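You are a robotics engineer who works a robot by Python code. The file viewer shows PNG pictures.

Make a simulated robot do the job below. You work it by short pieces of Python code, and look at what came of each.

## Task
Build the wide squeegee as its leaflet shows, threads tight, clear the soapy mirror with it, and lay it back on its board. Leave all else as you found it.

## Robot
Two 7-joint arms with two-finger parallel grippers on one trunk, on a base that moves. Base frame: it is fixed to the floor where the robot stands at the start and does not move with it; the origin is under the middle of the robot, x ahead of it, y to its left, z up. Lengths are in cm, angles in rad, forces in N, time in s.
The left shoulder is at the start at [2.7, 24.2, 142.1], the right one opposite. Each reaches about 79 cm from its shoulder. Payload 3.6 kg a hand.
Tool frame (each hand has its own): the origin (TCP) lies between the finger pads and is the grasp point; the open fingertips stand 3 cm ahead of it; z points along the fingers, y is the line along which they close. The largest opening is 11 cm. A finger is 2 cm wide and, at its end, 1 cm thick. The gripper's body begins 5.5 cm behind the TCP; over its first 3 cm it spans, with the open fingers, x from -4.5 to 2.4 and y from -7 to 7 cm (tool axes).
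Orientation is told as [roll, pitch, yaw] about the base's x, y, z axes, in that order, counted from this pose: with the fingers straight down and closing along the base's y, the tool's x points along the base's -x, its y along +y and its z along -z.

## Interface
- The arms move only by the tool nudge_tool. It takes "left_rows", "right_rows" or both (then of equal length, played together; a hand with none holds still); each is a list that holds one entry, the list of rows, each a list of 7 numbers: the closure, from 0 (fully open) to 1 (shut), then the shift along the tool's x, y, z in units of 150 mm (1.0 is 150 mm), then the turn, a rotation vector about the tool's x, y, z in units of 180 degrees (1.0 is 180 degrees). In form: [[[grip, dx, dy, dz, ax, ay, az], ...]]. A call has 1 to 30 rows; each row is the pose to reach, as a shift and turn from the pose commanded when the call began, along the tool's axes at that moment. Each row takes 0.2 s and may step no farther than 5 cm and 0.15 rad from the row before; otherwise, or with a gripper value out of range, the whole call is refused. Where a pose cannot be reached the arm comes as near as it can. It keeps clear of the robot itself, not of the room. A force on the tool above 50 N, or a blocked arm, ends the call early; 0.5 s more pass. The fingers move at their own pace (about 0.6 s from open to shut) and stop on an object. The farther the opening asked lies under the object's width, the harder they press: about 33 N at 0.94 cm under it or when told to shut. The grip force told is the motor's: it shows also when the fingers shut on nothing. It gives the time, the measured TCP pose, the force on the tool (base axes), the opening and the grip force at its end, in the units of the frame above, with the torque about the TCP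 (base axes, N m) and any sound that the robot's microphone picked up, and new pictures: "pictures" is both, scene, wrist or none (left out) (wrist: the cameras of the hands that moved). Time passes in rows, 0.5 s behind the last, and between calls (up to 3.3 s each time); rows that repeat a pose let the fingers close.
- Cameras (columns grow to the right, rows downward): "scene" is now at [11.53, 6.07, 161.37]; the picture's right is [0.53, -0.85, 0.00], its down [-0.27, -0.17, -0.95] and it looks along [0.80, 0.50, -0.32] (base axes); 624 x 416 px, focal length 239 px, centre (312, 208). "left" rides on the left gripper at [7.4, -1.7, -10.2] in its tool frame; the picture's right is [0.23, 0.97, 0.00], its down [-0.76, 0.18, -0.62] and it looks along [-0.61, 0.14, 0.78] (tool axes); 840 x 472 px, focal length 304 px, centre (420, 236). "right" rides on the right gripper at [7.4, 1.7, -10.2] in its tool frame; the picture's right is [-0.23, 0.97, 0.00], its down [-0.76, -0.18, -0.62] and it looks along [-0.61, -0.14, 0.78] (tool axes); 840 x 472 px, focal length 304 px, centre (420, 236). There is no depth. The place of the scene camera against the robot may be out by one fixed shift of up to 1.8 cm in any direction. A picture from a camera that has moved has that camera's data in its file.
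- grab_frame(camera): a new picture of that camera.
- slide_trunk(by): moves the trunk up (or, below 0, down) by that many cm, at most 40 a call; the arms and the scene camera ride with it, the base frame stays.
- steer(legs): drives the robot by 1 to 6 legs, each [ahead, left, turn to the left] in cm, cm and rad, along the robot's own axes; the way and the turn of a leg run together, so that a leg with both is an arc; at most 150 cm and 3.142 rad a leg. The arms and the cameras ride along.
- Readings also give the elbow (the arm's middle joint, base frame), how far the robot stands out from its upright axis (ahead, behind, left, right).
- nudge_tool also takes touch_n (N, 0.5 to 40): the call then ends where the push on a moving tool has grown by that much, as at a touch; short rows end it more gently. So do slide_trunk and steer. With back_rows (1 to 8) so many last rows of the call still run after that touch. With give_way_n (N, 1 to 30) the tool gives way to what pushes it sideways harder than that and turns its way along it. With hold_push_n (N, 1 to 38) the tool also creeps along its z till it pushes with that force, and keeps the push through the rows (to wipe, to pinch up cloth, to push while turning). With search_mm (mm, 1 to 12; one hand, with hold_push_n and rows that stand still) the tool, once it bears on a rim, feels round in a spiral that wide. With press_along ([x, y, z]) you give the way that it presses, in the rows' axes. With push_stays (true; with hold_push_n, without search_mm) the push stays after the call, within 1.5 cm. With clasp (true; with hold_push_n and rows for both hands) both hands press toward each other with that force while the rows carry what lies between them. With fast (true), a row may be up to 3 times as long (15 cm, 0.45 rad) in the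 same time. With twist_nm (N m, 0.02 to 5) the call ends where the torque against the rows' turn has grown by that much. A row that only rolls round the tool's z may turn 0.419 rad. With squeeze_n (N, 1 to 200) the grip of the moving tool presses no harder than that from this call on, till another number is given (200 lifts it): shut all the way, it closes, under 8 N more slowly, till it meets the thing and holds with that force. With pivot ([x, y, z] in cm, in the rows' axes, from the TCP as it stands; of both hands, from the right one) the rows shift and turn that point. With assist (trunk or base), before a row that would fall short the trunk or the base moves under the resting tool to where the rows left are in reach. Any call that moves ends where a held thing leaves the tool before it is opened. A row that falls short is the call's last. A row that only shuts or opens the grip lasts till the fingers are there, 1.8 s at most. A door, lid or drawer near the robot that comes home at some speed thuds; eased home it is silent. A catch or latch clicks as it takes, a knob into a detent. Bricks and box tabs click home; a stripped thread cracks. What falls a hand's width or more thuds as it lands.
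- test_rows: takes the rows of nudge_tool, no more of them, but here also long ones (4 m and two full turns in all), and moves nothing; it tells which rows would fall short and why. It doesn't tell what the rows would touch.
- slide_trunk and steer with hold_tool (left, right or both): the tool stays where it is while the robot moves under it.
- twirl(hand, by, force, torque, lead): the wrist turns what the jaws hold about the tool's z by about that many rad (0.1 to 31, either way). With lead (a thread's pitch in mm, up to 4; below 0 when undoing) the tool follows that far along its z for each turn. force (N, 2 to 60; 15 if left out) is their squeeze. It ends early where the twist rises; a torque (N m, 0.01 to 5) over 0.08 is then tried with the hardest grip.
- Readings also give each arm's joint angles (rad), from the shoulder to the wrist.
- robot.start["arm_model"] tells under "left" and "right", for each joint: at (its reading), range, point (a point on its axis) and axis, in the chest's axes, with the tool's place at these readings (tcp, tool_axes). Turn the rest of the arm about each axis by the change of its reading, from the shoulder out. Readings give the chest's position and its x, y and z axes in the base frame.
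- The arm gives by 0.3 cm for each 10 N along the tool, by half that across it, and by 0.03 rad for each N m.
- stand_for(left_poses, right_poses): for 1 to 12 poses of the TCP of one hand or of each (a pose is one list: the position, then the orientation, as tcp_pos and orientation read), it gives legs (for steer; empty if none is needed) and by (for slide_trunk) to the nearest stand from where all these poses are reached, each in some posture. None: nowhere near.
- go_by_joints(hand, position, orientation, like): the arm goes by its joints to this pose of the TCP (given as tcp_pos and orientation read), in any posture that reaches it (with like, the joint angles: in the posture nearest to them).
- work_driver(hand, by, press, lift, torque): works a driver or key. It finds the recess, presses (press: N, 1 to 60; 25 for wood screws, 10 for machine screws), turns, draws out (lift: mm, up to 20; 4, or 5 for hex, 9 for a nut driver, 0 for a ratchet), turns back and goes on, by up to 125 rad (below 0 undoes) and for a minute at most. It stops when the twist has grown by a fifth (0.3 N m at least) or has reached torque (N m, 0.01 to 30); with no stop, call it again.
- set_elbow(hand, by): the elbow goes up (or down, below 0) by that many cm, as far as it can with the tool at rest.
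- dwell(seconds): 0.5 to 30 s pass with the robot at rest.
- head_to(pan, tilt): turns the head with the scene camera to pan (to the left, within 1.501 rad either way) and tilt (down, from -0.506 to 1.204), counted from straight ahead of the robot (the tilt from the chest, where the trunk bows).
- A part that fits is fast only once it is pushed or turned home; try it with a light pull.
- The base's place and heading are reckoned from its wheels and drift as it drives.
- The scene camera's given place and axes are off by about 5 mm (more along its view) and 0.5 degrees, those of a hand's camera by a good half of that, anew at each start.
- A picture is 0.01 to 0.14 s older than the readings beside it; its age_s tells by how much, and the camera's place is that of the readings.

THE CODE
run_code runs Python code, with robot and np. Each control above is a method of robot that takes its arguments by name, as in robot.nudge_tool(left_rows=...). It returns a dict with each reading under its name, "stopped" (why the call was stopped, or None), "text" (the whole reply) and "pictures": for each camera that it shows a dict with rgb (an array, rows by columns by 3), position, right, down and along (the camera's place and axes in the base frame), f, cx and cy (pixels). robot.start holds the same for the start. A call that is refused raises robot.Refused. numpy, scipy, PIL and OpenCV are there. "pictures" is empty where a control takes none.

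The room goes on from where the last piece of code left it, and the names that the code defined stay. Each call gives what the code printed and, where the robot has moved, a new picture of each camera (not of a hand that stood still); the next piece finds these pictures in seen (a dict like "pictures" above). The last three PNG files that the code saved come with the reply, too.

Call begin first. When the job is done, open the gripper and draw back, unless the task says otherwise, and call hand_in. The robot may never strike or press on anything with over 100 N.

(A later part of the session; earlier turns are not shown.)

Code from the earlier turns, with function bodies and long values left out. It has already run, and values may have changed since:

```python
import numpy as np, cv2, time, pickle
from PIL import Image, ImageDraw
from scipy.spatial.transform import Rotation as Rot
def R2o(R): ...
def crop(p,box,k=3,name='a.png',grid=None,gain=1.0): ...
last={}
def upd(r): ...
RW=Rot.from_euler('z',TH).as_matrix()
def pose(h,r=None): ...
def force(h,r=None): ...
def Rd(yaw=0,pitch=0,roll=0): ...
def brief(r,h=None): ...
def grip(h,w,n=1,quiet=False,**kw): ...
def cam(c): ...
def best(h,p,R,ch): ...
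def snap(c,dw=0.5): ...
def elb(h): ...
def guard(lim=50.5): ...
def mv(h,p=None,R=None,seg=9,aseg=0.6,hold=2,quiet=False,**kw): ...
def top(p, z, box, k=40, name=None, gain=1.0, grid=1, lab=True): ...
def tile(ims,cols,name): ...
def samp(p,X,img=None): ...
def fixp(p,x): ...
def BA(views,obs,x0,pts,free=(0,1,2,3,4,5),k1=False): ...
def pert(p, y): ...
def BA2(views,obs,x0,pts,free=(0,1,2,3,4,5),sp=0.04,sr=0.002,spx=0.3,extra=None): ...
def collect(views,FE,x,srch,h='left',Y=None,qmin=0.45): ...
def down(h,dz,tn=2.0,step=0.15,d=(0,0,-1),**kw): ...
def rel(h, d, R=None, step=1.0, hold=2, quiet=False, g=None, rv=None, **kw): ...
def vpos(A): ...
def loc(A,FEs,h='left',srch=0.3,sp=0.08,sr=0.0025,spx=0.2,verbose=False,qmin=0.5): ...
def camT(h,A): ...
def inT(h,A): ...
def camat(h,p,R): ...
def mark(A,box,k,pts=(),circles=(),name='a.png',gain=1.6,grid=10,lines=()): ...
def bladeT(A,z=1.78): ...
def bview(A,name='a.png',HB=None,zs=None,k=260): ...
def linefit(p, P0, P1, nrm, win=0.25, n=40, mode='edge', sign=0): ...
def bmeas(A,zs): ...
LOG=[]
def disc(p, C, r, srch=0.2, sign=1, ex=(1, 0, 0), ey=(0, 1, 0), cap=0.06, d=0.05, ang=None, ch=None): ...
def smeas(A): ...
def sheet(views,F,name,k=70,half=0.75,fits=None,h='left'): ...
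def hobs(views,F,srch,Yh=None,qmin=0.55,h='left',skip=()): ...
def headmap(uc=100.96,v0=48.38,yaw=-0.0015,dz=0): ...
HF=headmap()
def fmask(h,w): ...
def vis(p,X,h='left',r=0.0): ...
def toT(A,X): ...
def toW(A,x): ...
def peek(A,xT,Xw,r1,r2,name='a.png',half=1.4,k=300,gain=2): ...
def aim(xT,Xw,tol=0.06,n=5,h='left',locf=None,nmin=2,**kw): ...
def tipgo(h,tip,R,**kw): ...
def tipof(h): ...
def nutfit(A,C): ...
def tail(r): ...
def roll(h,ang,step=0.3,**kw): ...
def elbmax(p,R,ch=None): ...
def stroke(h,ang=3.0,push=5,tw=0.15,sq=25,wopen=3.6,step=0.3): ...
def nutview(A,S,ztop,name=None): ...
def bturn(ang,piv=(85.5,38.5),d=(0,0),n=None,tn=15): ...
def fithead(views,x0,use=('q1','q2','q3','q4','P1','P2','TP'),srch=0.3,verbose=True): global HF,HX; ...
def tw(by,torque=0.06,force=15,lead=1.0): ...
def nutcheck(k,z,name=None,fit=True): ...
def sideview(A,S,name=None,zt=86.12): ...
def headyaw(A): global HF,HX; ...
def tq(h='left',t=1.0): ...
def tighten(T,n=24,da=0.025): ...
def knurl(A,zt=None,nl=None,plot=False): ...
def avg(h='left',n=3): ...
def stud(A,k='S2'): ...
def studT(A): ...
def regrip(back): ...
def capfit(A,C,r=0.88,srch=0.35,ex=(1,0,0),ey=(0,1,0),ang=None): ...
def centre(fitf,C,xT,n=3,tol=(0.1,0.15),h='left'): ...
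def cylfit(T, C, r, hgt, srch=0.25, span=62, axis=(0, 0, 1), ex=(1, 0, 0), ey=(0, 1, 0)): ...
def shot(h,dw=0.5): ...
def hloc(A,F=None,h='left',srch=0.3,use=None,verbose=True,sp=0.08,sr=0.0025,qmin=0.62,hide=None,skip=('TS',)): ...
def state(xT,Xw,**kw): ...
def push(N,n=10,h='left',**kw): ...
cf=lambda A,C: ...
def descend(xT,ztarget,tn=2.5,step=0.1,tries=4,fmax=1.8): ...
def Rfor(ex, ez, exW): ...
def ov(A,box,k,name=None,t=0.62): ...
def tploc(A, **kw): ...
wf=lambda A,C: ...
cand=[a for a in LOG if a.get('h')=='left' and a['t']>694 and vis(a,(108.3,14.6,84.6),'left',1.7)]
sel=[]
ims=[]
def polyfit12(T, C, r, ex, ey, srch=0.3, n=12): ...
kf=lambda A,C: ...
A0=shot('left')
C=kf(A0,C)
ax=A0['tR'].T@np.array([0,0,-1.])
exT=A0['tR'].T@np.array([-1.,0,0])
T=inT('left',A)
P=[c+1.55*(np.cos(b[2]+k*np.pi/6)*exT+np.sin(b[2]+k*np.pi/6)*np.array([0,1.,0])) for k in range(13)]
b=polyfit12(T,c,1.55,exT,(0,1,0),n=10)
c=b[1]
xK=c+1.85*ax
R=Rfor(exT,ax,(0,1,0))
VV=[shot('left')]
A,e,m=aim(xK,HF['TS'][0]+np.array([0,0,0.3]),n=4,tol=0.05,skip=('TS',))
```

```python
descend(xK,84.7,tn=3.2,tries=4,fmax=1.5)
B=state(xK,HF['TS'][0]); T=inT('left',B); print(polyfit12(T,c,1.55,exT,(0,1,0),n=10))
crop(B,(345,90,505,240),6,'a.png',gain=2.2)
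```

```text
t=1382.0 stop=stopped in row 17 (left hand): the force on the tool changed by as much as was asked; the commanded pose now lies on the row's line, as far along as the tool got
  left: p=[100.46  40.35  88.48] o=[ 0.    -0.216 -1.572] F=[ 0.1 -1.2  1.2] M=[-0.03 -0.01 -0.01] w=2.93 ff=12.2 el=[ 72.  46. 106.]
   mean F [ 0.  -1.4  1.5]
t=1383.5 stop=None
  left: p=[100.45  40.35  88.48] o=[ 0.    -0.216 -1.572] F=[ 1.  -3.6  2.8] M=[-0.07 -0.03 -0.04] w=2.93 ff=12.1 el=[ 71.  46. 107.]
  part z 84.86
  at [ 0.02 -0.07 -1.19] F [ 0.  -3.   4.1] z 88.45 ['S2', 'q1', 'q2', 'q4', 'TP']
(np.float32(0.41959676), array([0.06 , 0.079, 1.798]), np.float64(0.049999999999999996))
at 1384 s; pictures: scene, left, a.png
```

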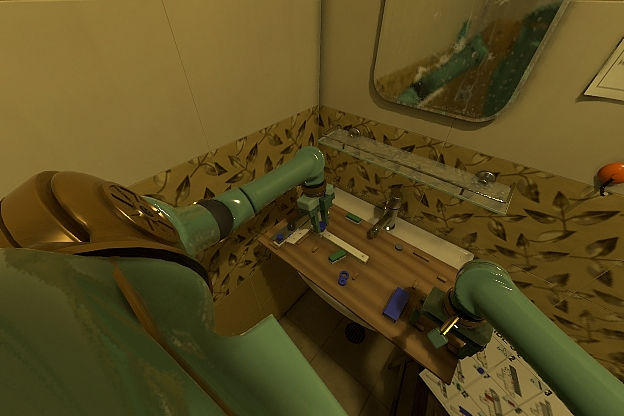

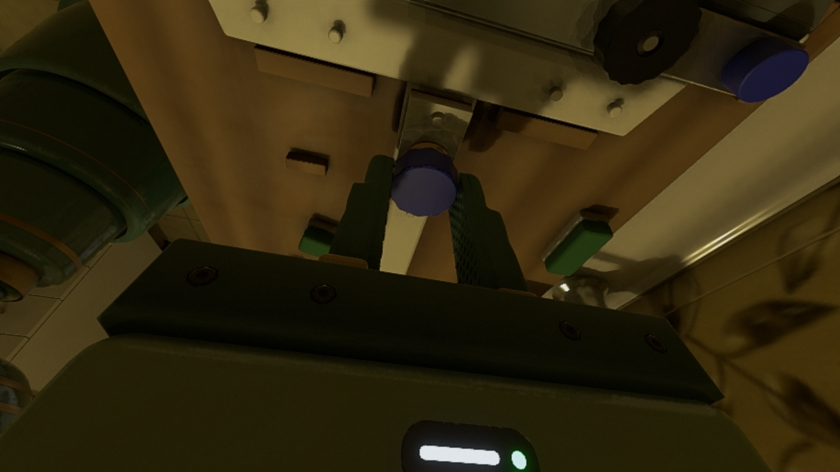

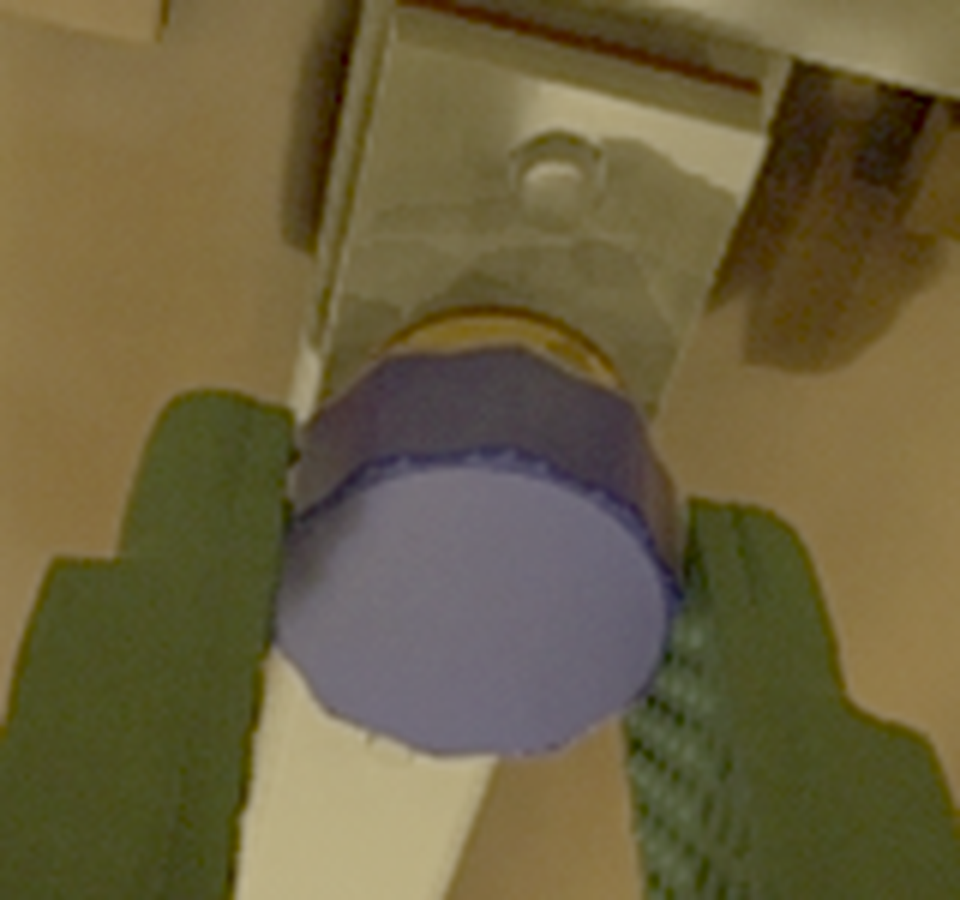

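```python
r=rel('left',(0,0,0.08),quiet=True)
r=grip('left',4.3,n=3,quiet=True)
R=Rd(-np.pi/2,0); TS=HF['TS'][0]
r=mv('left',np.r_[TS[0]-0.08,TS[1],88.9],R,step=0.5)
A,e,m=aim(np.array([0,0.08,88.75-86.16]),TS,n=3,skip=('TS',))
def knobT(A,z): return polyfit12(inT('left',A),(0,0.08,A['tp'][2]-z),1.55,(1,0,0),(0,1,0),n=10,srch=0.36)
print(knobT(A,86.82)); ims=[crop(A,(365,130,485,240),4,None,gain=2.2)]
for i in range(3):
    r=tw(6.28,torque=0.08)
    A=shot('left'); ims.append(crop(A,(365,130,485,240),4,None,gain=2.2)); B,ks=hloc(A,skip=('TS',)); print('stud in tool',toT(B,HF['TS'][0]).round(2),knobT(A,86.82-0.1*(i+1))[1])
    if r['stopped'] or elb('left')[1]>54: break
tile(ims,2,'a.png')
```

```text
t=1387.3 stop=None
  left: p=[100.37  40.21  88.9 ] o=[ 0.001 -0.006 -1.572] F=[-0.8  0.6 -0.1] M=[-0.    0.02  0.01] w=4.34 ff=0.0 el=[ 72.  46. 107.]
   hloc [('S2', 0.3), ('q1', 0.4), ('q2', 0.4), ('q3', 0.3), ('q4', 0.4), ('TP', 0.4)] [-0.03 -0.11 -0.02] [ 0.4  2.6 -2.2]
  aim err [ 0.098  0.066 -0.042] mean [ 0.098  0.066 -0.042] o [-0.001 -0.006 -1.577]
   hloc [('S2', 0.3), ('q1', 0.1), ('q2', 0.2), ('q3', 0.4), ('q4', 0.4), ('TP', 1.6)] [-0.04 -0.05 -0.  ] [ 0.4  2.6 -1. ]
  aim err [-0.023 -0.011  0.016] mean [-0.012 -0.006  0.008] o [-0.001 -0.007 -1.577]
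(np.float32(0.40582436), array([-0.082,  0.102,  1.914]), np.float64(0.049999999999999996))
t=1416.0 stop=None
  left: p=[100.23  40.24  88.67] o=[ 0.005  0.004 -1.573] F=[-0.2  0.1  0.9] M=[-0.02 -0.02  0.03] w=4.53 ff=0.0 el=[ 72.  49. 111.]
  right: p=[92.66  1.36 86.13] o=[ 0.003  0.001 -0.001] F=[-1.1 -1.2  0.6] M=[-0.01  0.03  0.06] w=9.57 ff=32.7 el=[ 75. -22. 109.]
fingers rolled: 6.283 | strokes: 4
  q [ 0.627  0.922 -0.625  1.436  1.604 -1.836 -0.595]
   hloc [('S2', 0.2), ('q1', 0.2), ('q2', 0.2), ('q3', 0.2), ('q4', 0.1), ('TP', 0.8)] [ 0.12 -0.09 -0.02] [-0.3  0.8  0.3]
stud in tool [-0.04  0.1   2.52] [-0.12   0.118  1.979]
t=1442.8 stop=None
  left: p=[100.17  40.26  88.74] o=[ 0.018  0.001 -1.575] F=[0.7 0.3 0.2] M=[0.   0.01 0.02] w=4.53 ff=0.1 el=[ 73.  50. 112.]
  right: p=[92.66  1.36 86.13] o=[ 0.003  0.001 -0.001] F=[ 0.6 -0.3  0.9] M=[-0.01  0.06  0.03] w=9.57 ff=32.7 el=[ 75. -22. 109.]
fingers rolled: 6.283 | strokes: 4
  q [ 0.679  0.972 -0.742  1.449  1.623 -1.745 -0.602]
   hloc [('S2', 0.8), ('q1', 0.4), ('q2', 0.4), ('q3', 0.7), ('q4', 1.0), ('TP', 2.2)] [ 0.16  0.04 -0.02] [-2.   0.3  1. ]
stud in tool [-0.09  0.1   2.53] [-0.202  0.148  2.092]
t=1470.0 stop=None
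  left: p=[100.31  40.16  88.66] o=[ 0.022  0.007 -1.577] F=[0.4 1.3 0.2] M=[-0.01  0.    0.03] w=4.5 ff=0.0 el=[ 73.  50. 113.]
  right: p=[92.66  1.36 86.12] o=[ 0.003  0.001 -0.001] F=[0.6 1.  1.3] M=[-0.01  0.    0.04] w=9.57 ff=33.1 el=[ 75. -22. 109.]
fingers rolled: 6.283 | strokes: 4
  q [ 0.712  0.986 -0.801  1.449  1.625 -1.709 -0.602]
   hloc [('S2', 0.6), ('q1', 0.2), ('q2', 0.1), ('q3', 0.4), ('q4', 1.0), ('TP', 1.2)] [ 0.02 -0.02 -0.03] [-2.1  1.4 -1.3]
stud in tool [0.04 0.05 2.42] [-0.06   0.072  2.091]
at 1471 s; pictures: scene, left, a.png
```

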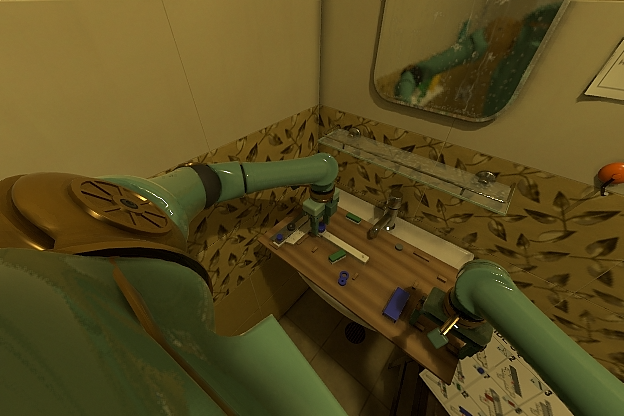

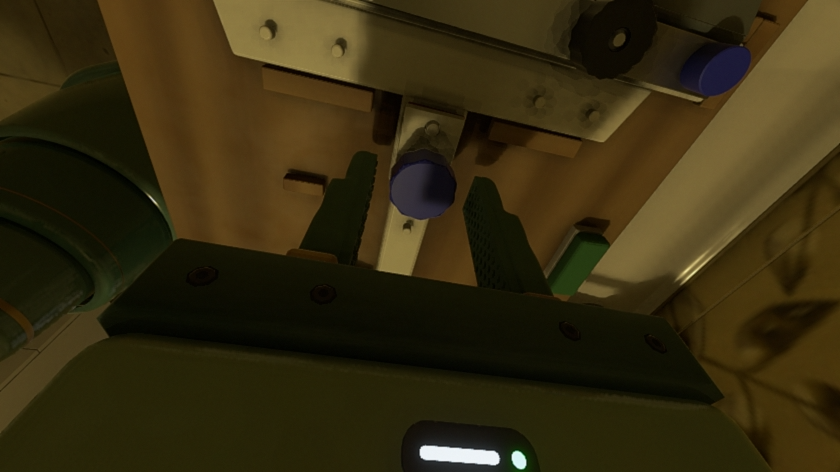

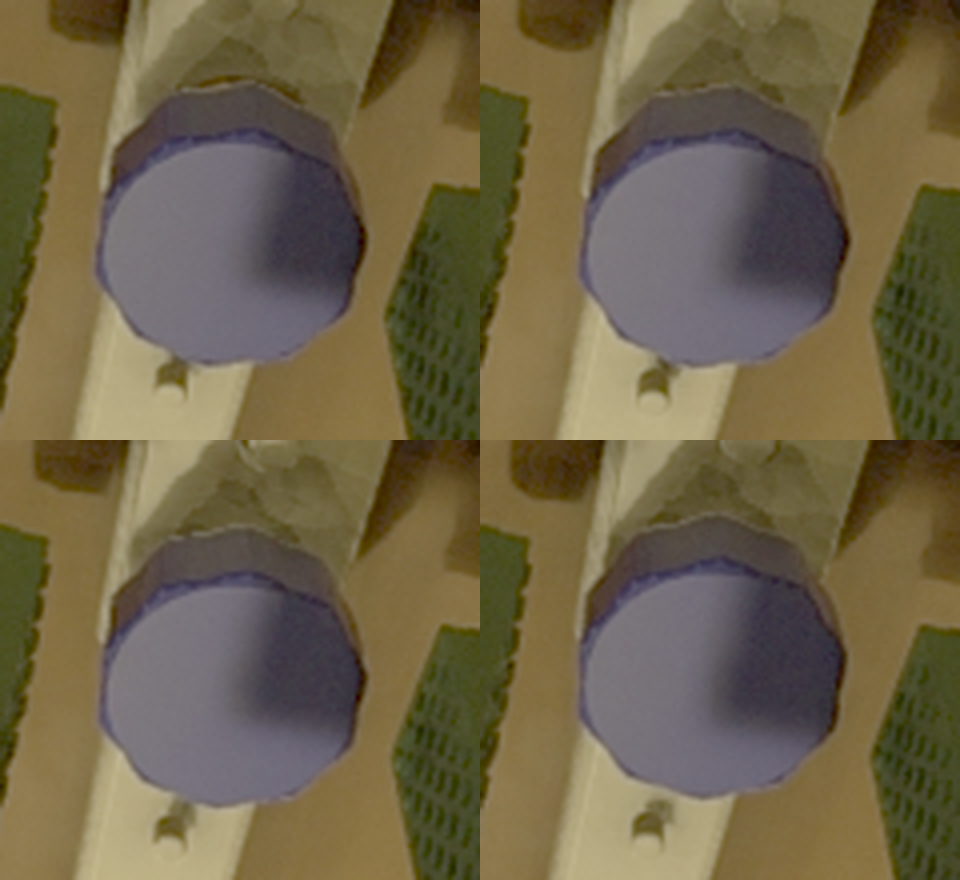

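```python
r=mv('left',np.r_[TS[0]-0.08,TS[1],88.5],R,step=0.5)
A,e,m=aim(np.array([0,0.08,88.5-86.16]),TS,n=2,skip=('TS','TP'))
ims=[]
for i in range(3):
    r=tw(6.28,torque=0.08)
    A=shot('left'); ims.append(crop(A,(365,130,485,240),4,None,gain=2.2)); B,ks=hloc(A,skip=('TS','TP')); print('stud in tool',toT(B,HF['TS'][0]).round(2),knobT(A,86.52-0.1*(i+1))[1])
    if r['stopped'] or elb('left')[1]>54 or pose('left')[0][2]<88.25: break
tile(ims,2,'a.png')
```

```text
t=1471.2 stop=None
  left: p=[100.2   40.16  88.5 ] o=[ 0.002  0.001 -1.567] F=[ 0.5 -0.2 -0.2] M=[ 0.   -0.04 -0.01] w=4.5 ff=0.1 el=[ 74.  50. 112.]
   hloc [('S2', 0.8), ('q1', 0.2), ('q2', 0.4), ('q3', 0.3), ('q4', 1.5)] [ 0.1  -0.06 -0.09] [-1.9  0.1 -0.1]
  aim err [0.078 0.019 0.073] mean [0.078 0.019 0.073] o [ 0.001 -0.002 -1.57 ]
   hloc [('S2', 0.3), ('q1', 0.1), ('q2', 0.5), ('q3', 0.5), ('q4', 0.7)] [ 0.19 -0.05  0.01] [0.4 1.1 0.5]
  aim err [-0.115  0.021  0.062] mean [-0.058  0.011  0.031] o [-0.     0.002 -1.569]
   hloc [('S2', 0.4), ('q1', 0.1), ('q2', 0.1), ('q3', 0.3), ('q4', 0.8)] [ 0.07  0.   -0.13] [ 0.   1.3 -0.3]
  aim err [0.005 0.    0.012] mean [0.002 0.    0.004] o [-0.     0.001 -1.571]
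t=1503.5 stop=the twist at the wrist rose to the torque asked for
  left: p=[100.34  40.01  88.51] o=[ 0.006 -0.001 -2.443] F=[-0.6  0.3  0.1] M=[-0.02  0.01 -0.02] w=4.55 ff=0.2 el=[ 73.  50. 113.]
  right: p=[92.66  1.36 86.12] o=[ 0.003  0.001 -0.001] F=[-0.3  0.3  0.6] M=[ 0.   -0.05  0.  ] w=9.57 ff=32.2 el=[ 75. -22. 109.]
fingers rolled: 5.044 | strokes: 4 | stopped: the twist at the wrist rose to the torque asked for
  q [ 0.724  0.979 -0.81   1.426  1.648 -1.719 -1.478]
   hloc [('S1', 0.4), ('q1', 0.7), ('q2', 0.7), ('q3', 0.3)] [ 0.04  0.1  -0.09] [ 1.  -2.3 -9.8]
stud in tool [0.11 0.06 2.28] [-0.022  0.072  2.103]
at 1504 s; pictures: scene, left, a.png
```

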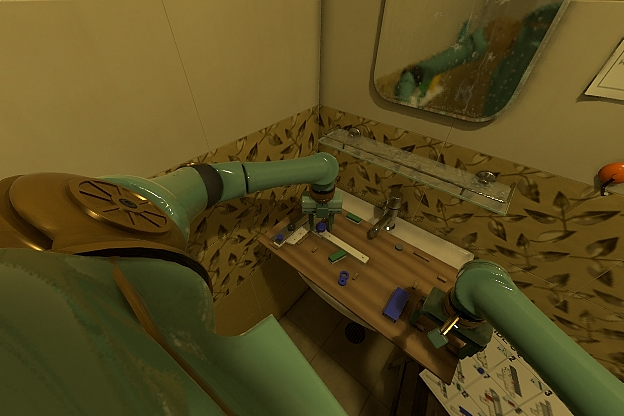

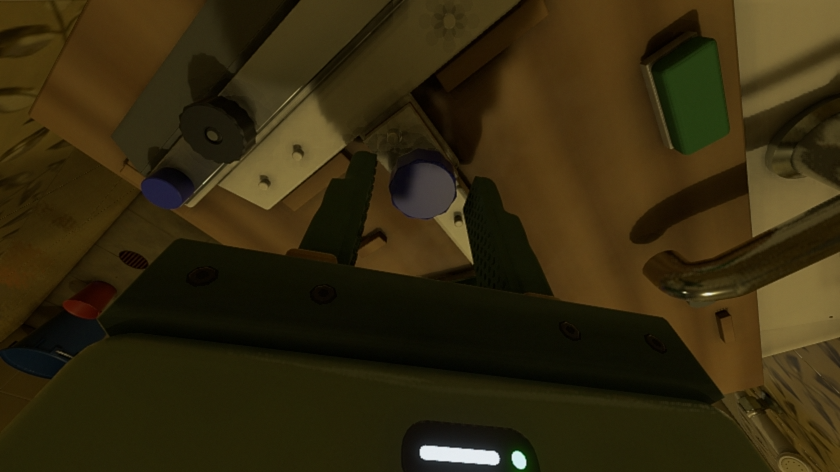

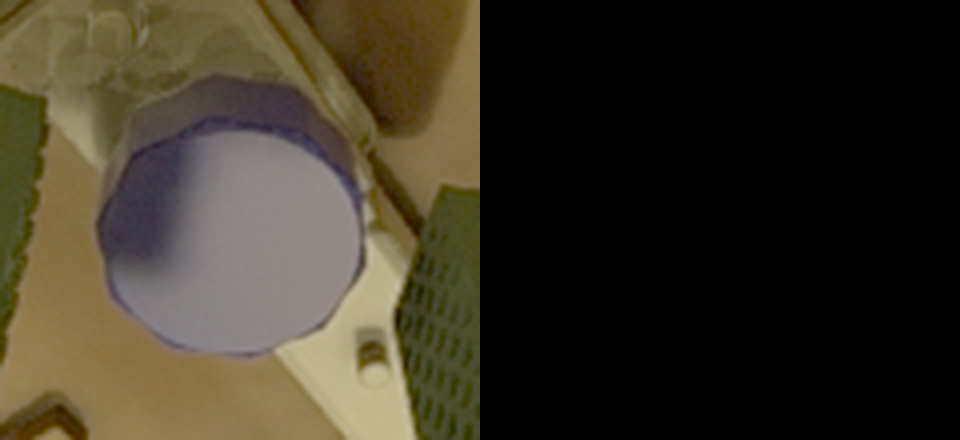

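```python
r=rel('left',(0,0,-0.12),rv=(0,0,2.2),quiet=True); brief(r,'left')
A=shot('left'); k=knobT(A,86.42); print(k)
r=rel('left',A['tR']@np.array([k[1][0]+0.05,k[1][1]-0.08,0]),quiet=True)
r=grip('left',0,n=5,squeeze_n=200)
for i in range(10):
    r=tighten(0.42,n=10,da=0.025)
    M=RW.T@np.array(r['left_moment'])
    A=shot('left',1.5); print('   ',round(knobT(A,86.42)[2]%0.628,2),last['left_gripper_width'],force('left').round(1),force('right').round(1),(RW.T@np.array(last['left_moment']))[2].round(2),pose('left')[0].round(2))
    if r['stopped'] or M[2]>0.41 or np.linalg.norm(force('left'))>14: break
print(headyaw(A))
```

```text
t=1508.9 stop=None
  left: p=[100.34  40.05  88.38] o=[ 0.011 -0.002 -0.239] F=[-0.7  0.2 -0.5] M=[-0.   -0.01 -0.01] w=4.55 ff=0.0 el=[ 74.  50. 113.]
(np.float32(0.37560025), array([-0.06 ,  0.064,  1.896]), np.float64(0.55))
t=1511.5 stop=None
  left: p=[100.35  40.02  88.43] o=[ 0.012  0.    -0.241] F=[-1.4 -0.8  1.8] M=[-0.04  0.    0.03] w=2.92 ff=32.8 el=[ 74.  50. 113.]
turned 0.243 M [-0.    0.02  0.1 ] F [-1.2 -0.3  2.1]
left joints allow a turn about the tool's z of: [3.491, -2.443]
    0.55 2.92 [1.7 2.5 1.6] [-0.6 -0.3  1.2] 0.05 [100.33  40.08  88.42]
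turned 0.246 M [0.06 0.03 0.13] F [1.9 0.9 2.2]
left joints allow a turn about the tool's z of: [3.142, -2.793]
    0.57 2.92 [1.3 2.7 1.4] [-0.5 -0.2  1.7] 0.07 [100.33  40.08  88.42]
turned 0.246 M [ 0.03 -0.03  0.15] F [-1.2  0.1  1.4]
left joints allow a turn about the tool's z of: [2.967, -2.967]
    0.55 2.92 [-0.3 -0.3  1.6] [0.7 0.5 0.5] 0.01 [100.34  40.09  88.42]
turned 0.244 M [ 0.02 -0.02  0.11] F [1.1 1.3 1.1]
left joints allow a turn about the tool's z of: [2.618, -3.142]
    0.53 2.92 [1.5 2.  1.1] [-1.2 -0.6  0.5] 0.05 [100.32  40.09  88.41]
turned 0.245 M [-0.02 -0.02  0.21] F [1.4 1.7 1. ]
left joints allow a turn about the tool's z of: [2.443, -3.491]
    0.53 2.89 [1.4 2.  2.2] [-1.1 -1.2  0.7] 0.05 [100.3   40.1   88.41]
turned 0.242 M [-0.01 -0.02  0.21] F [-0.4  1.1  1. ]
left joints allow a turn about the tool's z of: [2.094, -3.665]
    0.61 2.89 [-0.7 -0.3  1. ] [ 1.7 -0.1  1.6] 0.06 [100.33  40.1   88.41]
turned 0.245 M [-0.   -0.01  0.22] F [-1.8 -0.3  1.5]
left joints allow a turn about the tool's z of: [1.92, -4.014]
    0.6 2.85 [-1.3  0.3  1.7] [0.8 0.  0. ] 0.11 [100.35  40.07  88.41]
turned 0.245 M [-0.02  0.02  0.11] F [-0.3  0.3 -0.7]
left joints allow a turn about the tool's z of: [1.745, -4.189]
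    0.17 2.85 [-0.1 -0.7 -0.7] [-0.6  0.   0.6] 0.09 [100.34  40.04  88.41]
turned 0.247 M [-0.01 -0.04  0.28] F [-2.5 -0.6  0.1]
left joints allow a turn about the tool's z of: [1.396, -4.538]
    0.37 2.85 [-2.   0.  -0.2] [ 0.3 -0.3  0.6] 0.13 [100.41  40.12  88.34]
turned 0.246 M [-0.07  0.07  0.24] F [-0.7 -0.4 -0.8]
left joints allow a turn about the tool's z of: [1.222, -4.712]
    0.35 2.85 [-1.4 -1.4 -0.4] [ 0.1 -0.6  1. ] 0.13 [100.42  40.13  88.37]
[100.319  47.319  -0.002]
at 1552 s; pictures: scene, left
```

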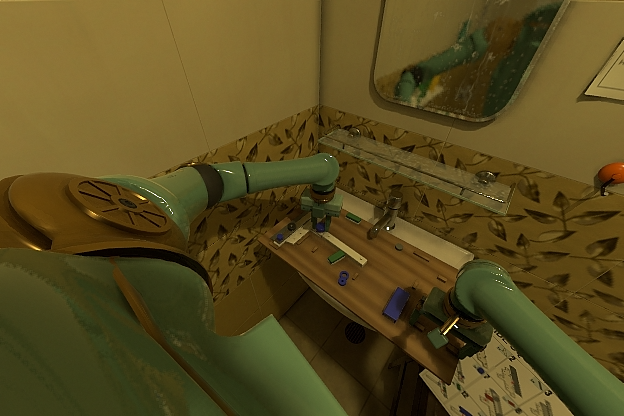

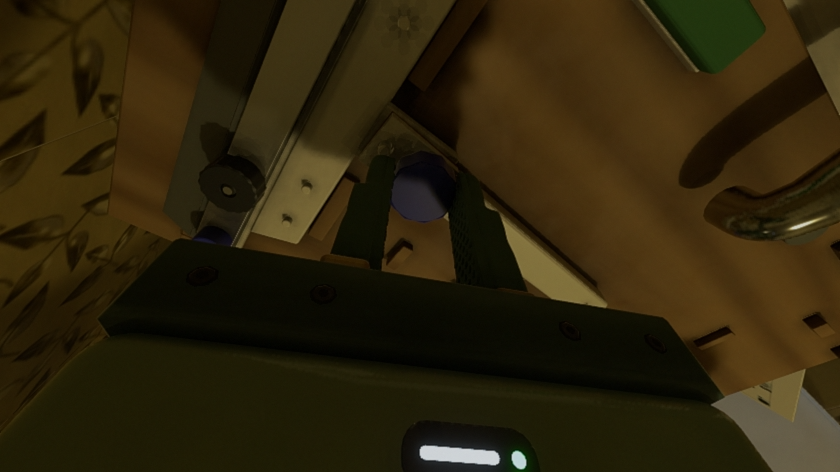

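```python
r=grip('left',4.3,n=3,quiet=True)
r=rel('left',(0,0,0.0),rv=(0,0,np.pi/2),quiet=True)
A=shot('left'); k=knobT(A,86.4); print(k)
r=rel('left',A['tR']@np.array([k[1][0]+0.05,k[1][1]-0.08,0]),quiet=True)
r=grip('left',0,n=5,squeeze_n=200)
for i in range(7):
    r=tighten(0.40,n=10,da=0.025)
    M=RW.T@np.array(r['left_moment'])
    A=shot('left',1.5); print('   ',round(knobT(A,86.4)[2]%0.628,2),last['left_gripper_width'],force('left').round(1),force('right').round(1),(RW.T@np.array(last['left_moment']))[2].round(2),pose('left')[0].round(2))
    if r['stopped'] or M[2]>0.41 or np.linalg.norm(force('left'))>14: break
print(headyaw(A))
```

```text
(np.float32(0.3567071), array([-0.038,  0.012,  1.934]), np.float64(0.009999999999999995))
t=1559.7 stop=None
  left: p=[100.38  40.05  88.39] o=[-0.007  0.011 -1.17 ] F=[0.7 1.  0.4] M=[-0.03  0.01  0.05] w=2.86 ff=32.8 el=[ 74.  50. 113.]
turned 0.24 M [0.05 0.01 0.32] F [-0.1  0.1 -0.1]
left joints allow a turn about the tool's z of: [2.443, -3.316]
    0.03 2.86 [-0.6 -0.4  0.2] [-0.5 -0.   1.4] 0.09 [100.4   40.07  88.4 ]
turned 0.239 M [-0.06 -0.18  0.38] F [ 0.3 -1.6  1.2]
left joints allow a turn about the tool's z of: [2.269, -3.665]
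    0.09 2.86 [ 0.6 -2.7  2.3] [1.1 0.9 0. ] 0.14 [100.41  40.04  88.39]
turned 0.241 M [-0.   -0.06  0.19] F [1.3 2.2 0. ]
left joints allow a turn about the tool's z of: [1.92, -3.84]
    0.05 2.86 [ 0.3  3.2 -0.2] [-1.7 -2.1  1.2] 0.15 [100.28  40.04  88.39]
turned 0.249 M [-0.02 -0.02  0.19] F [-1.4  0.5 -0.1]
left joints allow a turn about the tool's z of: [1.745, -4.189]
    0.11 2.86 [-0.7 -0.9 -0.1] [-0.8  0.2  1.1] 0.2 [100.28  39.99  88.38]
turned 0.242 M [-0.01  0.01  0.4 ] F [-0.7 -0.3 -0.5]
left joints allow a turn about the tool's z of: [1.571, -4.363]
    0.17 2.86 [-0.4 -0.1  0. ] [-0.8 -1.1  1. ] 0.13 [100.32  40.09  88.5 ]
turned 0.24 M [-0.   -0.03  0.34] F [-1.1 -0.7  0.7]
left joints allow a turn about the tool's z of: [1.222, -4.712]
    0.53 2.91 [-0.2 -0.3 -0.4] [ 0.6 -0.2  0.1] 0.16 [100.32  40.1   88.49]
turned 0.253 M [-0.   -0.01  0.18] F [1.1 2.  1.1]
left joints allow a turn about the tool's z of: [1.047, -4.887]
    0.35 2.86 [0.7 1.8 2.5] [-0.5 -1.4  1.2] 0.14 [100.3  40.1  88.5]
[100.291  47.356  -0.003]
at 1595 s; pictures: scene, left
```

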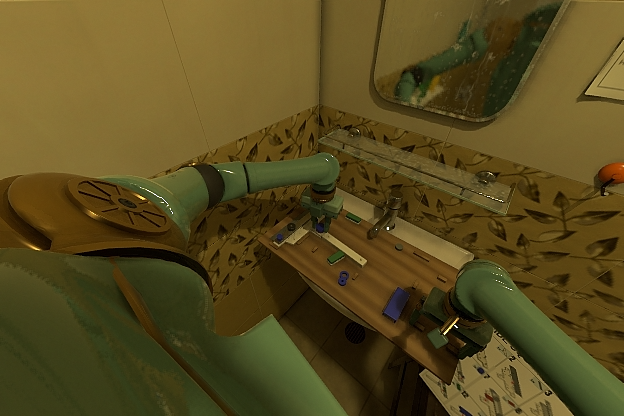

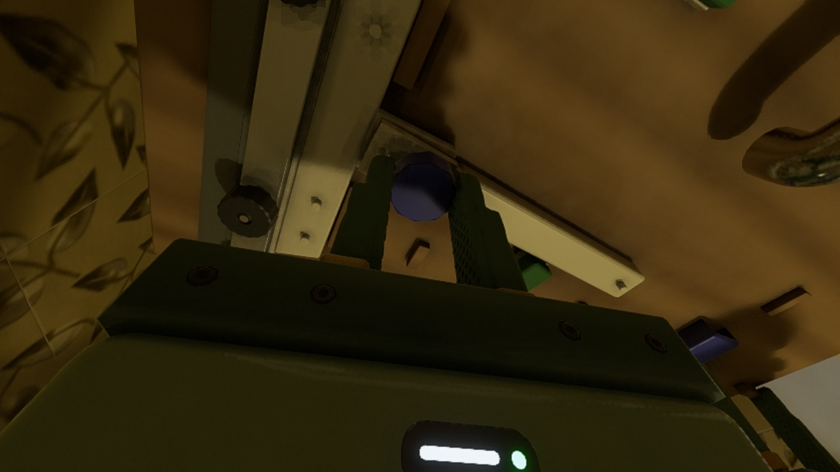

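```python
r=grip('left',4.3,n=3,quiet=True)
r=rel('left',(0,0,3.5),step=1.2,quiet=True)
r=grip('left',9,n=2,quiet=True)
r=mv('left',(96,33,94),Rd(-2.6,0),quiet=True); V1=shot('left')
r=mv('left',(96,30,92),Rd(-1.7,0),quiet=True); V2=shot('left')
r=mv('left',(97,31,92),Rd(-0.3,0),quiet=True); V3=shot('left')
top(V1,84.46,(86,116,16,52),30,'b.png',1.7,grid=2)
tile([top(a,84.3,(91,102,26,36),55,None,1.7) for a in (V1,V2,V3)],3,'a.png')
```

```text
elbow [ 73.  51. 115.] -> [ 71.  47. 107.]
at 1609 s; pictures: scene, left, b.png, a.png
```

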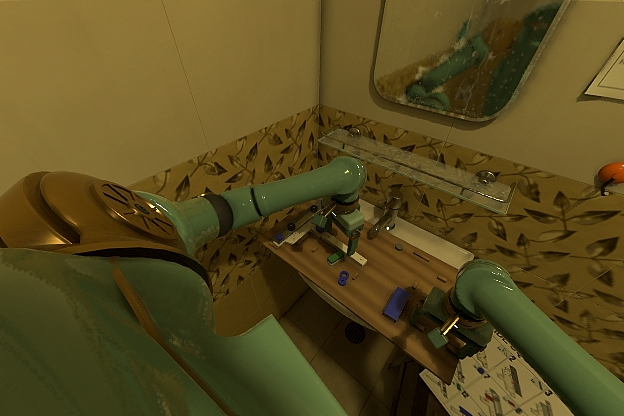

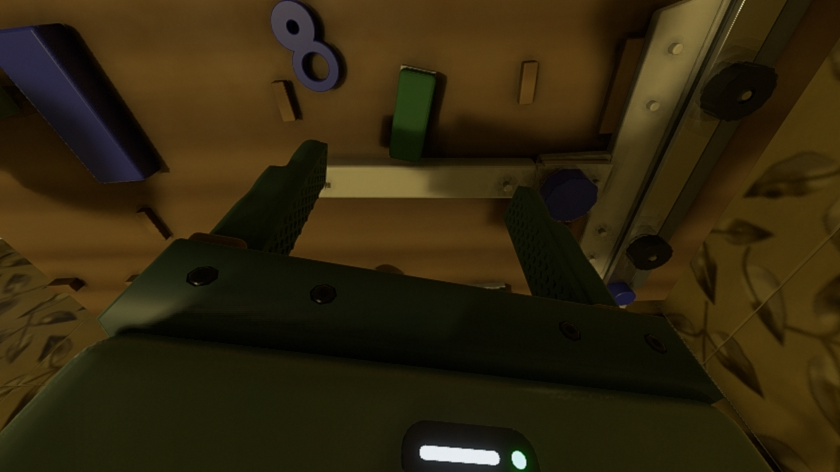

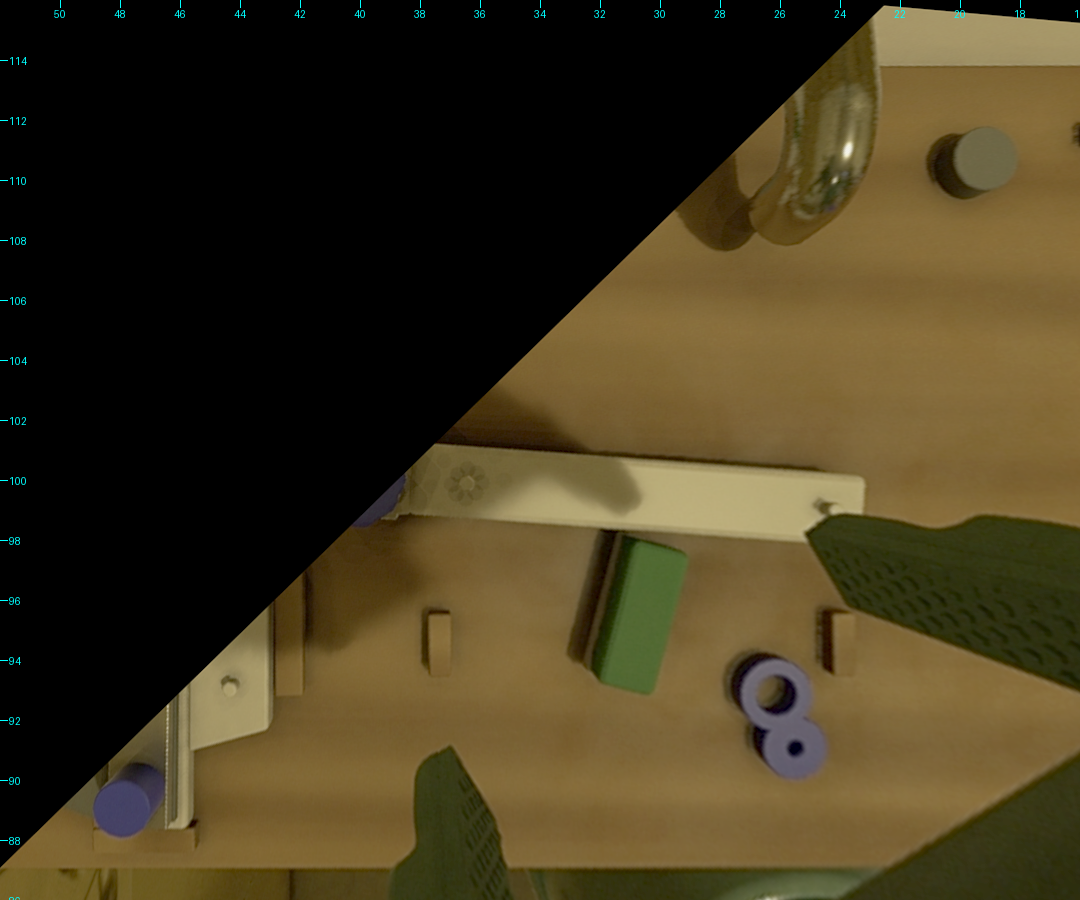

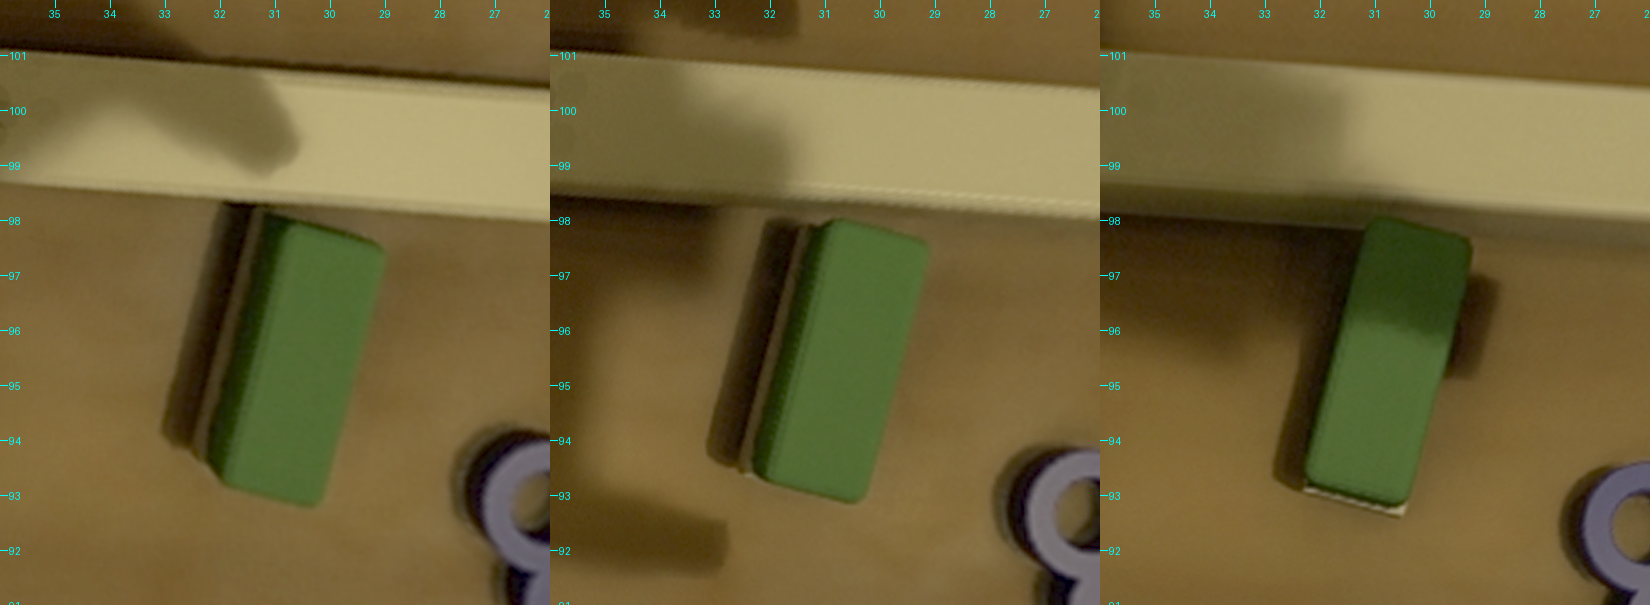

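```python
def hpins(A,pts=((99.95,36.45),(99.1,24.4)),z=84.97,srch=0.5):
    return [disc(A,(p[0],p[1],z),0.21,srch,cap=0.02,d=0.06) for p in pts if vis(A,(p[0],p[1],z),'left',0.3)]
for a in (V1,V2,V3): print([(f['C'].round(2),round(f['q'],2)) for f in hpins(a)])
def hedges(A,u0,u1,v0=36.5,v1=26):
    out=[]
    for s in(-1,1):
        x,q=linefit(A,(u0+s*1.15,v0,84.42),(u1+s*1.15,v1,84.42),(1,0,0),win=0.4); out.append((u0+x[0],u1+x[1],q))
    return np.array(out)
print(hedges(V2,99.9,99.2))
fithead([V3],HX,use=('q1','q2','q3','q4','S1','S2'))
R=Rd(-np.pi/2-0.07,0)
r=grip('left',3.5,n=2,quiet=True)
r=mv('left',(99.72,34.2,90.5),R,quiet=True)
r=mv('left',(99.72,34.2,88.5),R,step=1,touch_n=4)
A=shot('left'); top(A,84.46,(94,106,28,45),60,'a.png',1.8)
```

```text
[(array([99.91, 36.45, 84.97]), 0.95)]
[(array([99.95, 36.56, 84.97]), 1.0), (array([99.09, 24.66, 84.97]), 0.76)]
[(array([100.01,  36.68,  84.97]), 0.92)]
[[99.859 99.142  1.   ]
 [99.92  99.178  1.   ]]
head [100.331  47.486  -0.007] [(0, 'q1', 0.03), (0, 'q2', 0.02), (0, 'q3', 0.04), (0, 'S1', 0.03), (0, 'S2', 0.04)]
t=1614.8 stop=None
  left: p=[99.74 34.2  88.57] o=[-0.001 -0.001 -1.638] F=[0.2 0.5 0.3] M=[-0.   -0.01  0.01] w=3.5 ff=0.0 el=[ 73.  44. 106.]
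at 1615 s; pictures: scene, left, a.png
```

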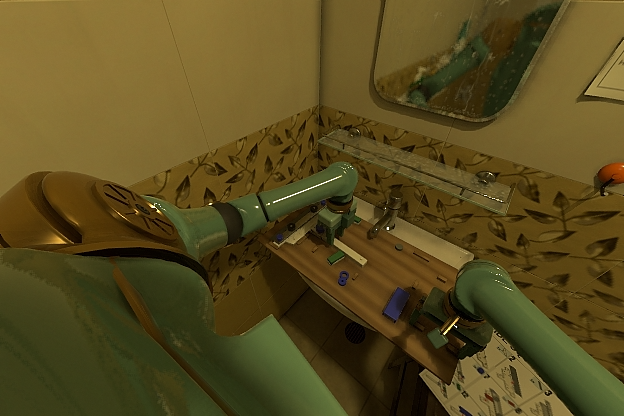

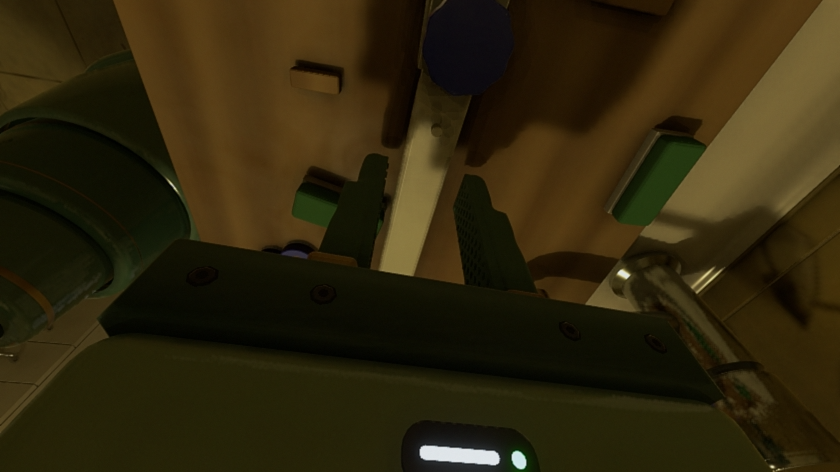

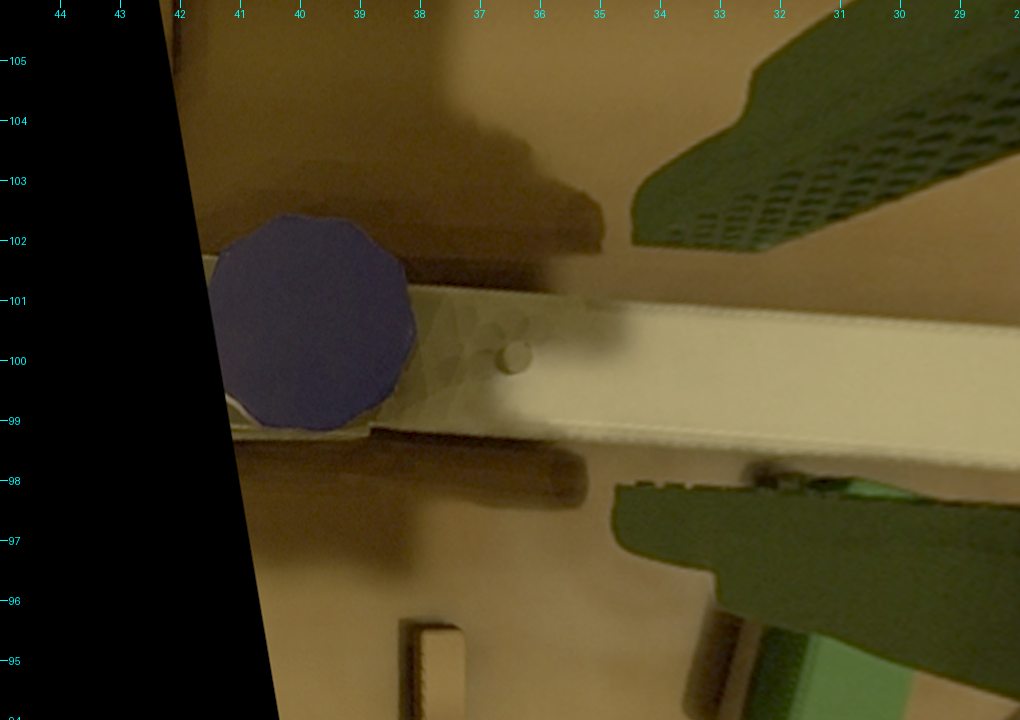

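```python
r=mv('left',(99.87,36.55,88.5),R,step=1,quiet=True)
r=mv('left',(99.87,36.55,86.3),R,step=0.6,touch_n=4)
r=grip('left',0,n=5,squeeze_n=200)
A0=shot('left'); S0=cam('scene')
def ft():
    M,F=tq(); print('   F',F.round(1),'M',M.round(2),'yaw',R2o(pose('left')[1])[2].round(3),'right',force('right').round(1)); return M,F
for i in range(4):
    r=rel('left',(0,-0.12,0),quiet=True); M,F=ft()
    if F[1]>6.5: break
def hturn(ang,n=5):
    p,Rr=pose('left'); piv=np.r_[HF['TS'][0][:2],p[2]]; rows=[]
    for i in range(1,n+1):
        Rz=Rot.from_euler('z',ang*i/n).as_matrix(); pi=piv+Rz@(p-piv)
        rows.append([1]+[float(x) for x in Rr.T@(pi-p)/15]+[float(x) for x in Rot.from_matrix(Rr.T@Rz@Rr).as_rotvec()/np.pi])
    r=upd(robot.nudge_tool(left_rows=[rows],twist_nm=0.9)); brief(r,'left'); return r
A1=shot('left')
r=hturn(0.035); M,F=ft()
A2=shot('left')
tile([crop(a,(330,0,730,200),2.2,None,gain=2.4) for a in(A1,A2)],1,'a.png')
```

```text
t=1617.8 stop=None
  left: p=[99.79 36.56 86.35] o=[ 0.005  0.006 -1.646] F=[ 0.   0.  -0.8] M=[0.01 0.03 0.01] w=3.5 ff=0.1 el=[ 72.  45. 106.]
t=1619.2 stop=None
  left: p=[99.84 36.57 86.4 ] o=[ 0.006  0.008 -1.646] F=[2.5 1.3 0.7] M=[0.   0.   0.02] w=2.29 ff=33.0 el=[ 72.  45. 106.]
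   F [0.1 3.4 1.8] M [ 0.   -0.04  0.07] yaw -1.644 right [-0.6 -1.2  0.6]
   F [1.9 5.  1.1] M [-0.03 -0.01  0.07] yaw -1.641 right [-1.2 -1.8  1.2]
   F [2.8 7.2 1. ] M [-0.05 -0.03  0.06] yaw -1.641 right [-0.3 -1.9  0.8]
t=1628.0 stop=None
  left: p=[99.89 36.48 86.37] o=[ 0.002  0.012 -1.626] F=[2.5 6.5 0.5] M=[ 0.01 -0.12 -0.43] w=2.29 ff=32.7 el=[ 72.  45. 106.]
   F [1.7 7.1 0.6] M [ 0.08 -0.16 -0.41] yaw -1.625 right [-1.2 -3.9  1.8]
at 1630 s; pictures: scene, left, a.png
```

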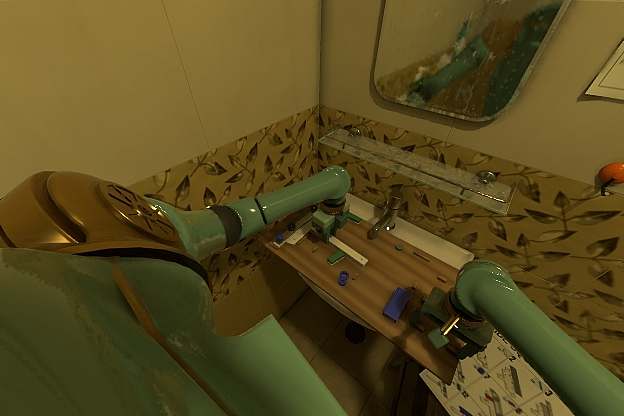

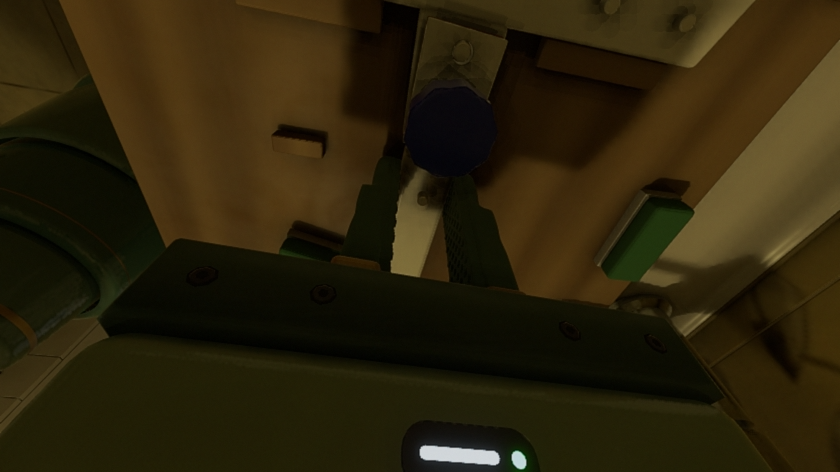

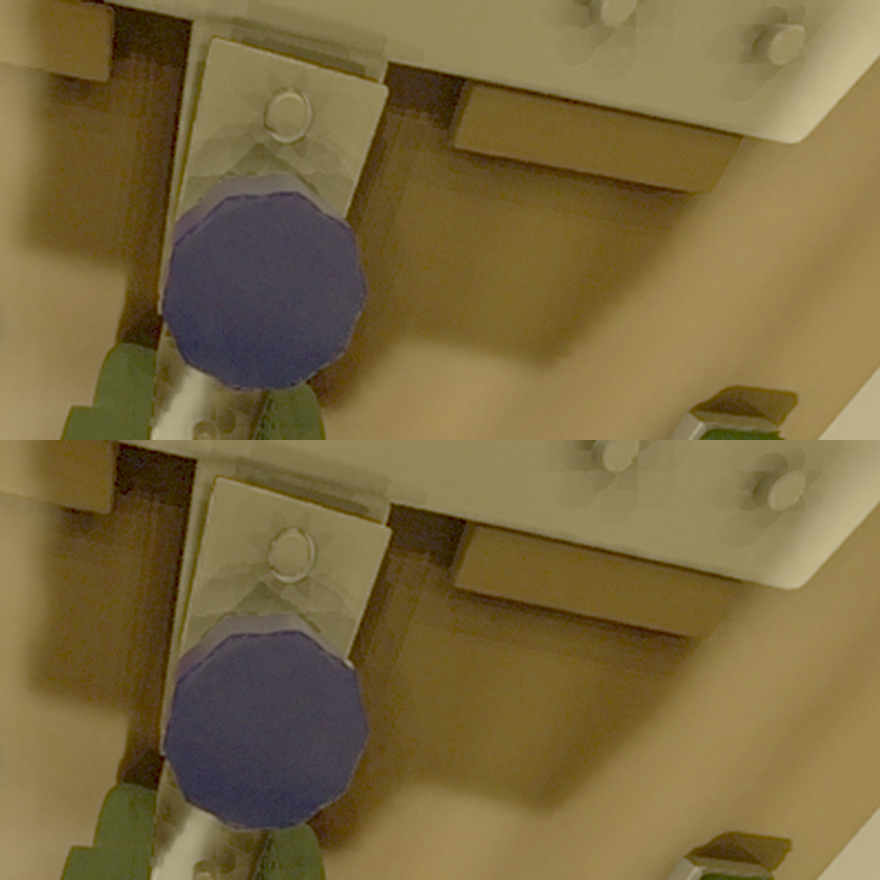

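```python
for i in range(3):
    r=rel('left',(0,-0.12,0),quiet=True); M,F=ft()
    if F[1]>11: break
ims=[crop(A1,(330,0,730,200),2.2,None,gain=2.4)]
for i in range(3):
    r=hturn(0.018,3); M,F=ft()
    A2=shot('left'); ims.append(crop(A2,(330,0,730,200),2.2,None,gain=2.4))
    if abs(M[2])>0.75 or r['stopped']: break
tile(ims,2,'a.png')
```

```text
F [-0.5  8.4  3.4] M [ 0.06 -0.14 -0.36] yaw -1.625 right [ 0.3 -3.   1.6]
   F [ 0.1 11.2  3.1] M [ 0.09 -0.09 -0.33] yaw -1.623 right [-0.6 -4.4  1.5]
t=1635.1 stop=None
  left: p=[99.91 36.43 86.36] o=[ 0.     0.014 -1.617] F=[-3.  10.6  3.1] M=[ 0.15 -0.05 -0.65] w=2.32 ff=33.3 el=[ 72.  44. 106.]
   F [-1.6  9.6  3.7] M [ 0.19 -0.01 -0.63] yaw -1.617 right [ 1.1 -2.9  0.8]
t=1638.0 stop=None
  left: p=[100.09  36.38  86.44] o=[ 0.     0.021 -1.602] F=[-2.6 11.2  3.2] M=[ 0.26 -0.1  -0.85] w=2.31 ff=33.0 el=[ 72.  44. 106.]
   F [-2.5 11.6  4.2] M [ 0.25  0.01 -0.84] yaw -1.599 right [ 1.1 -5.5 -0.5]
at 1640 s; pictures: scene, a.png
```

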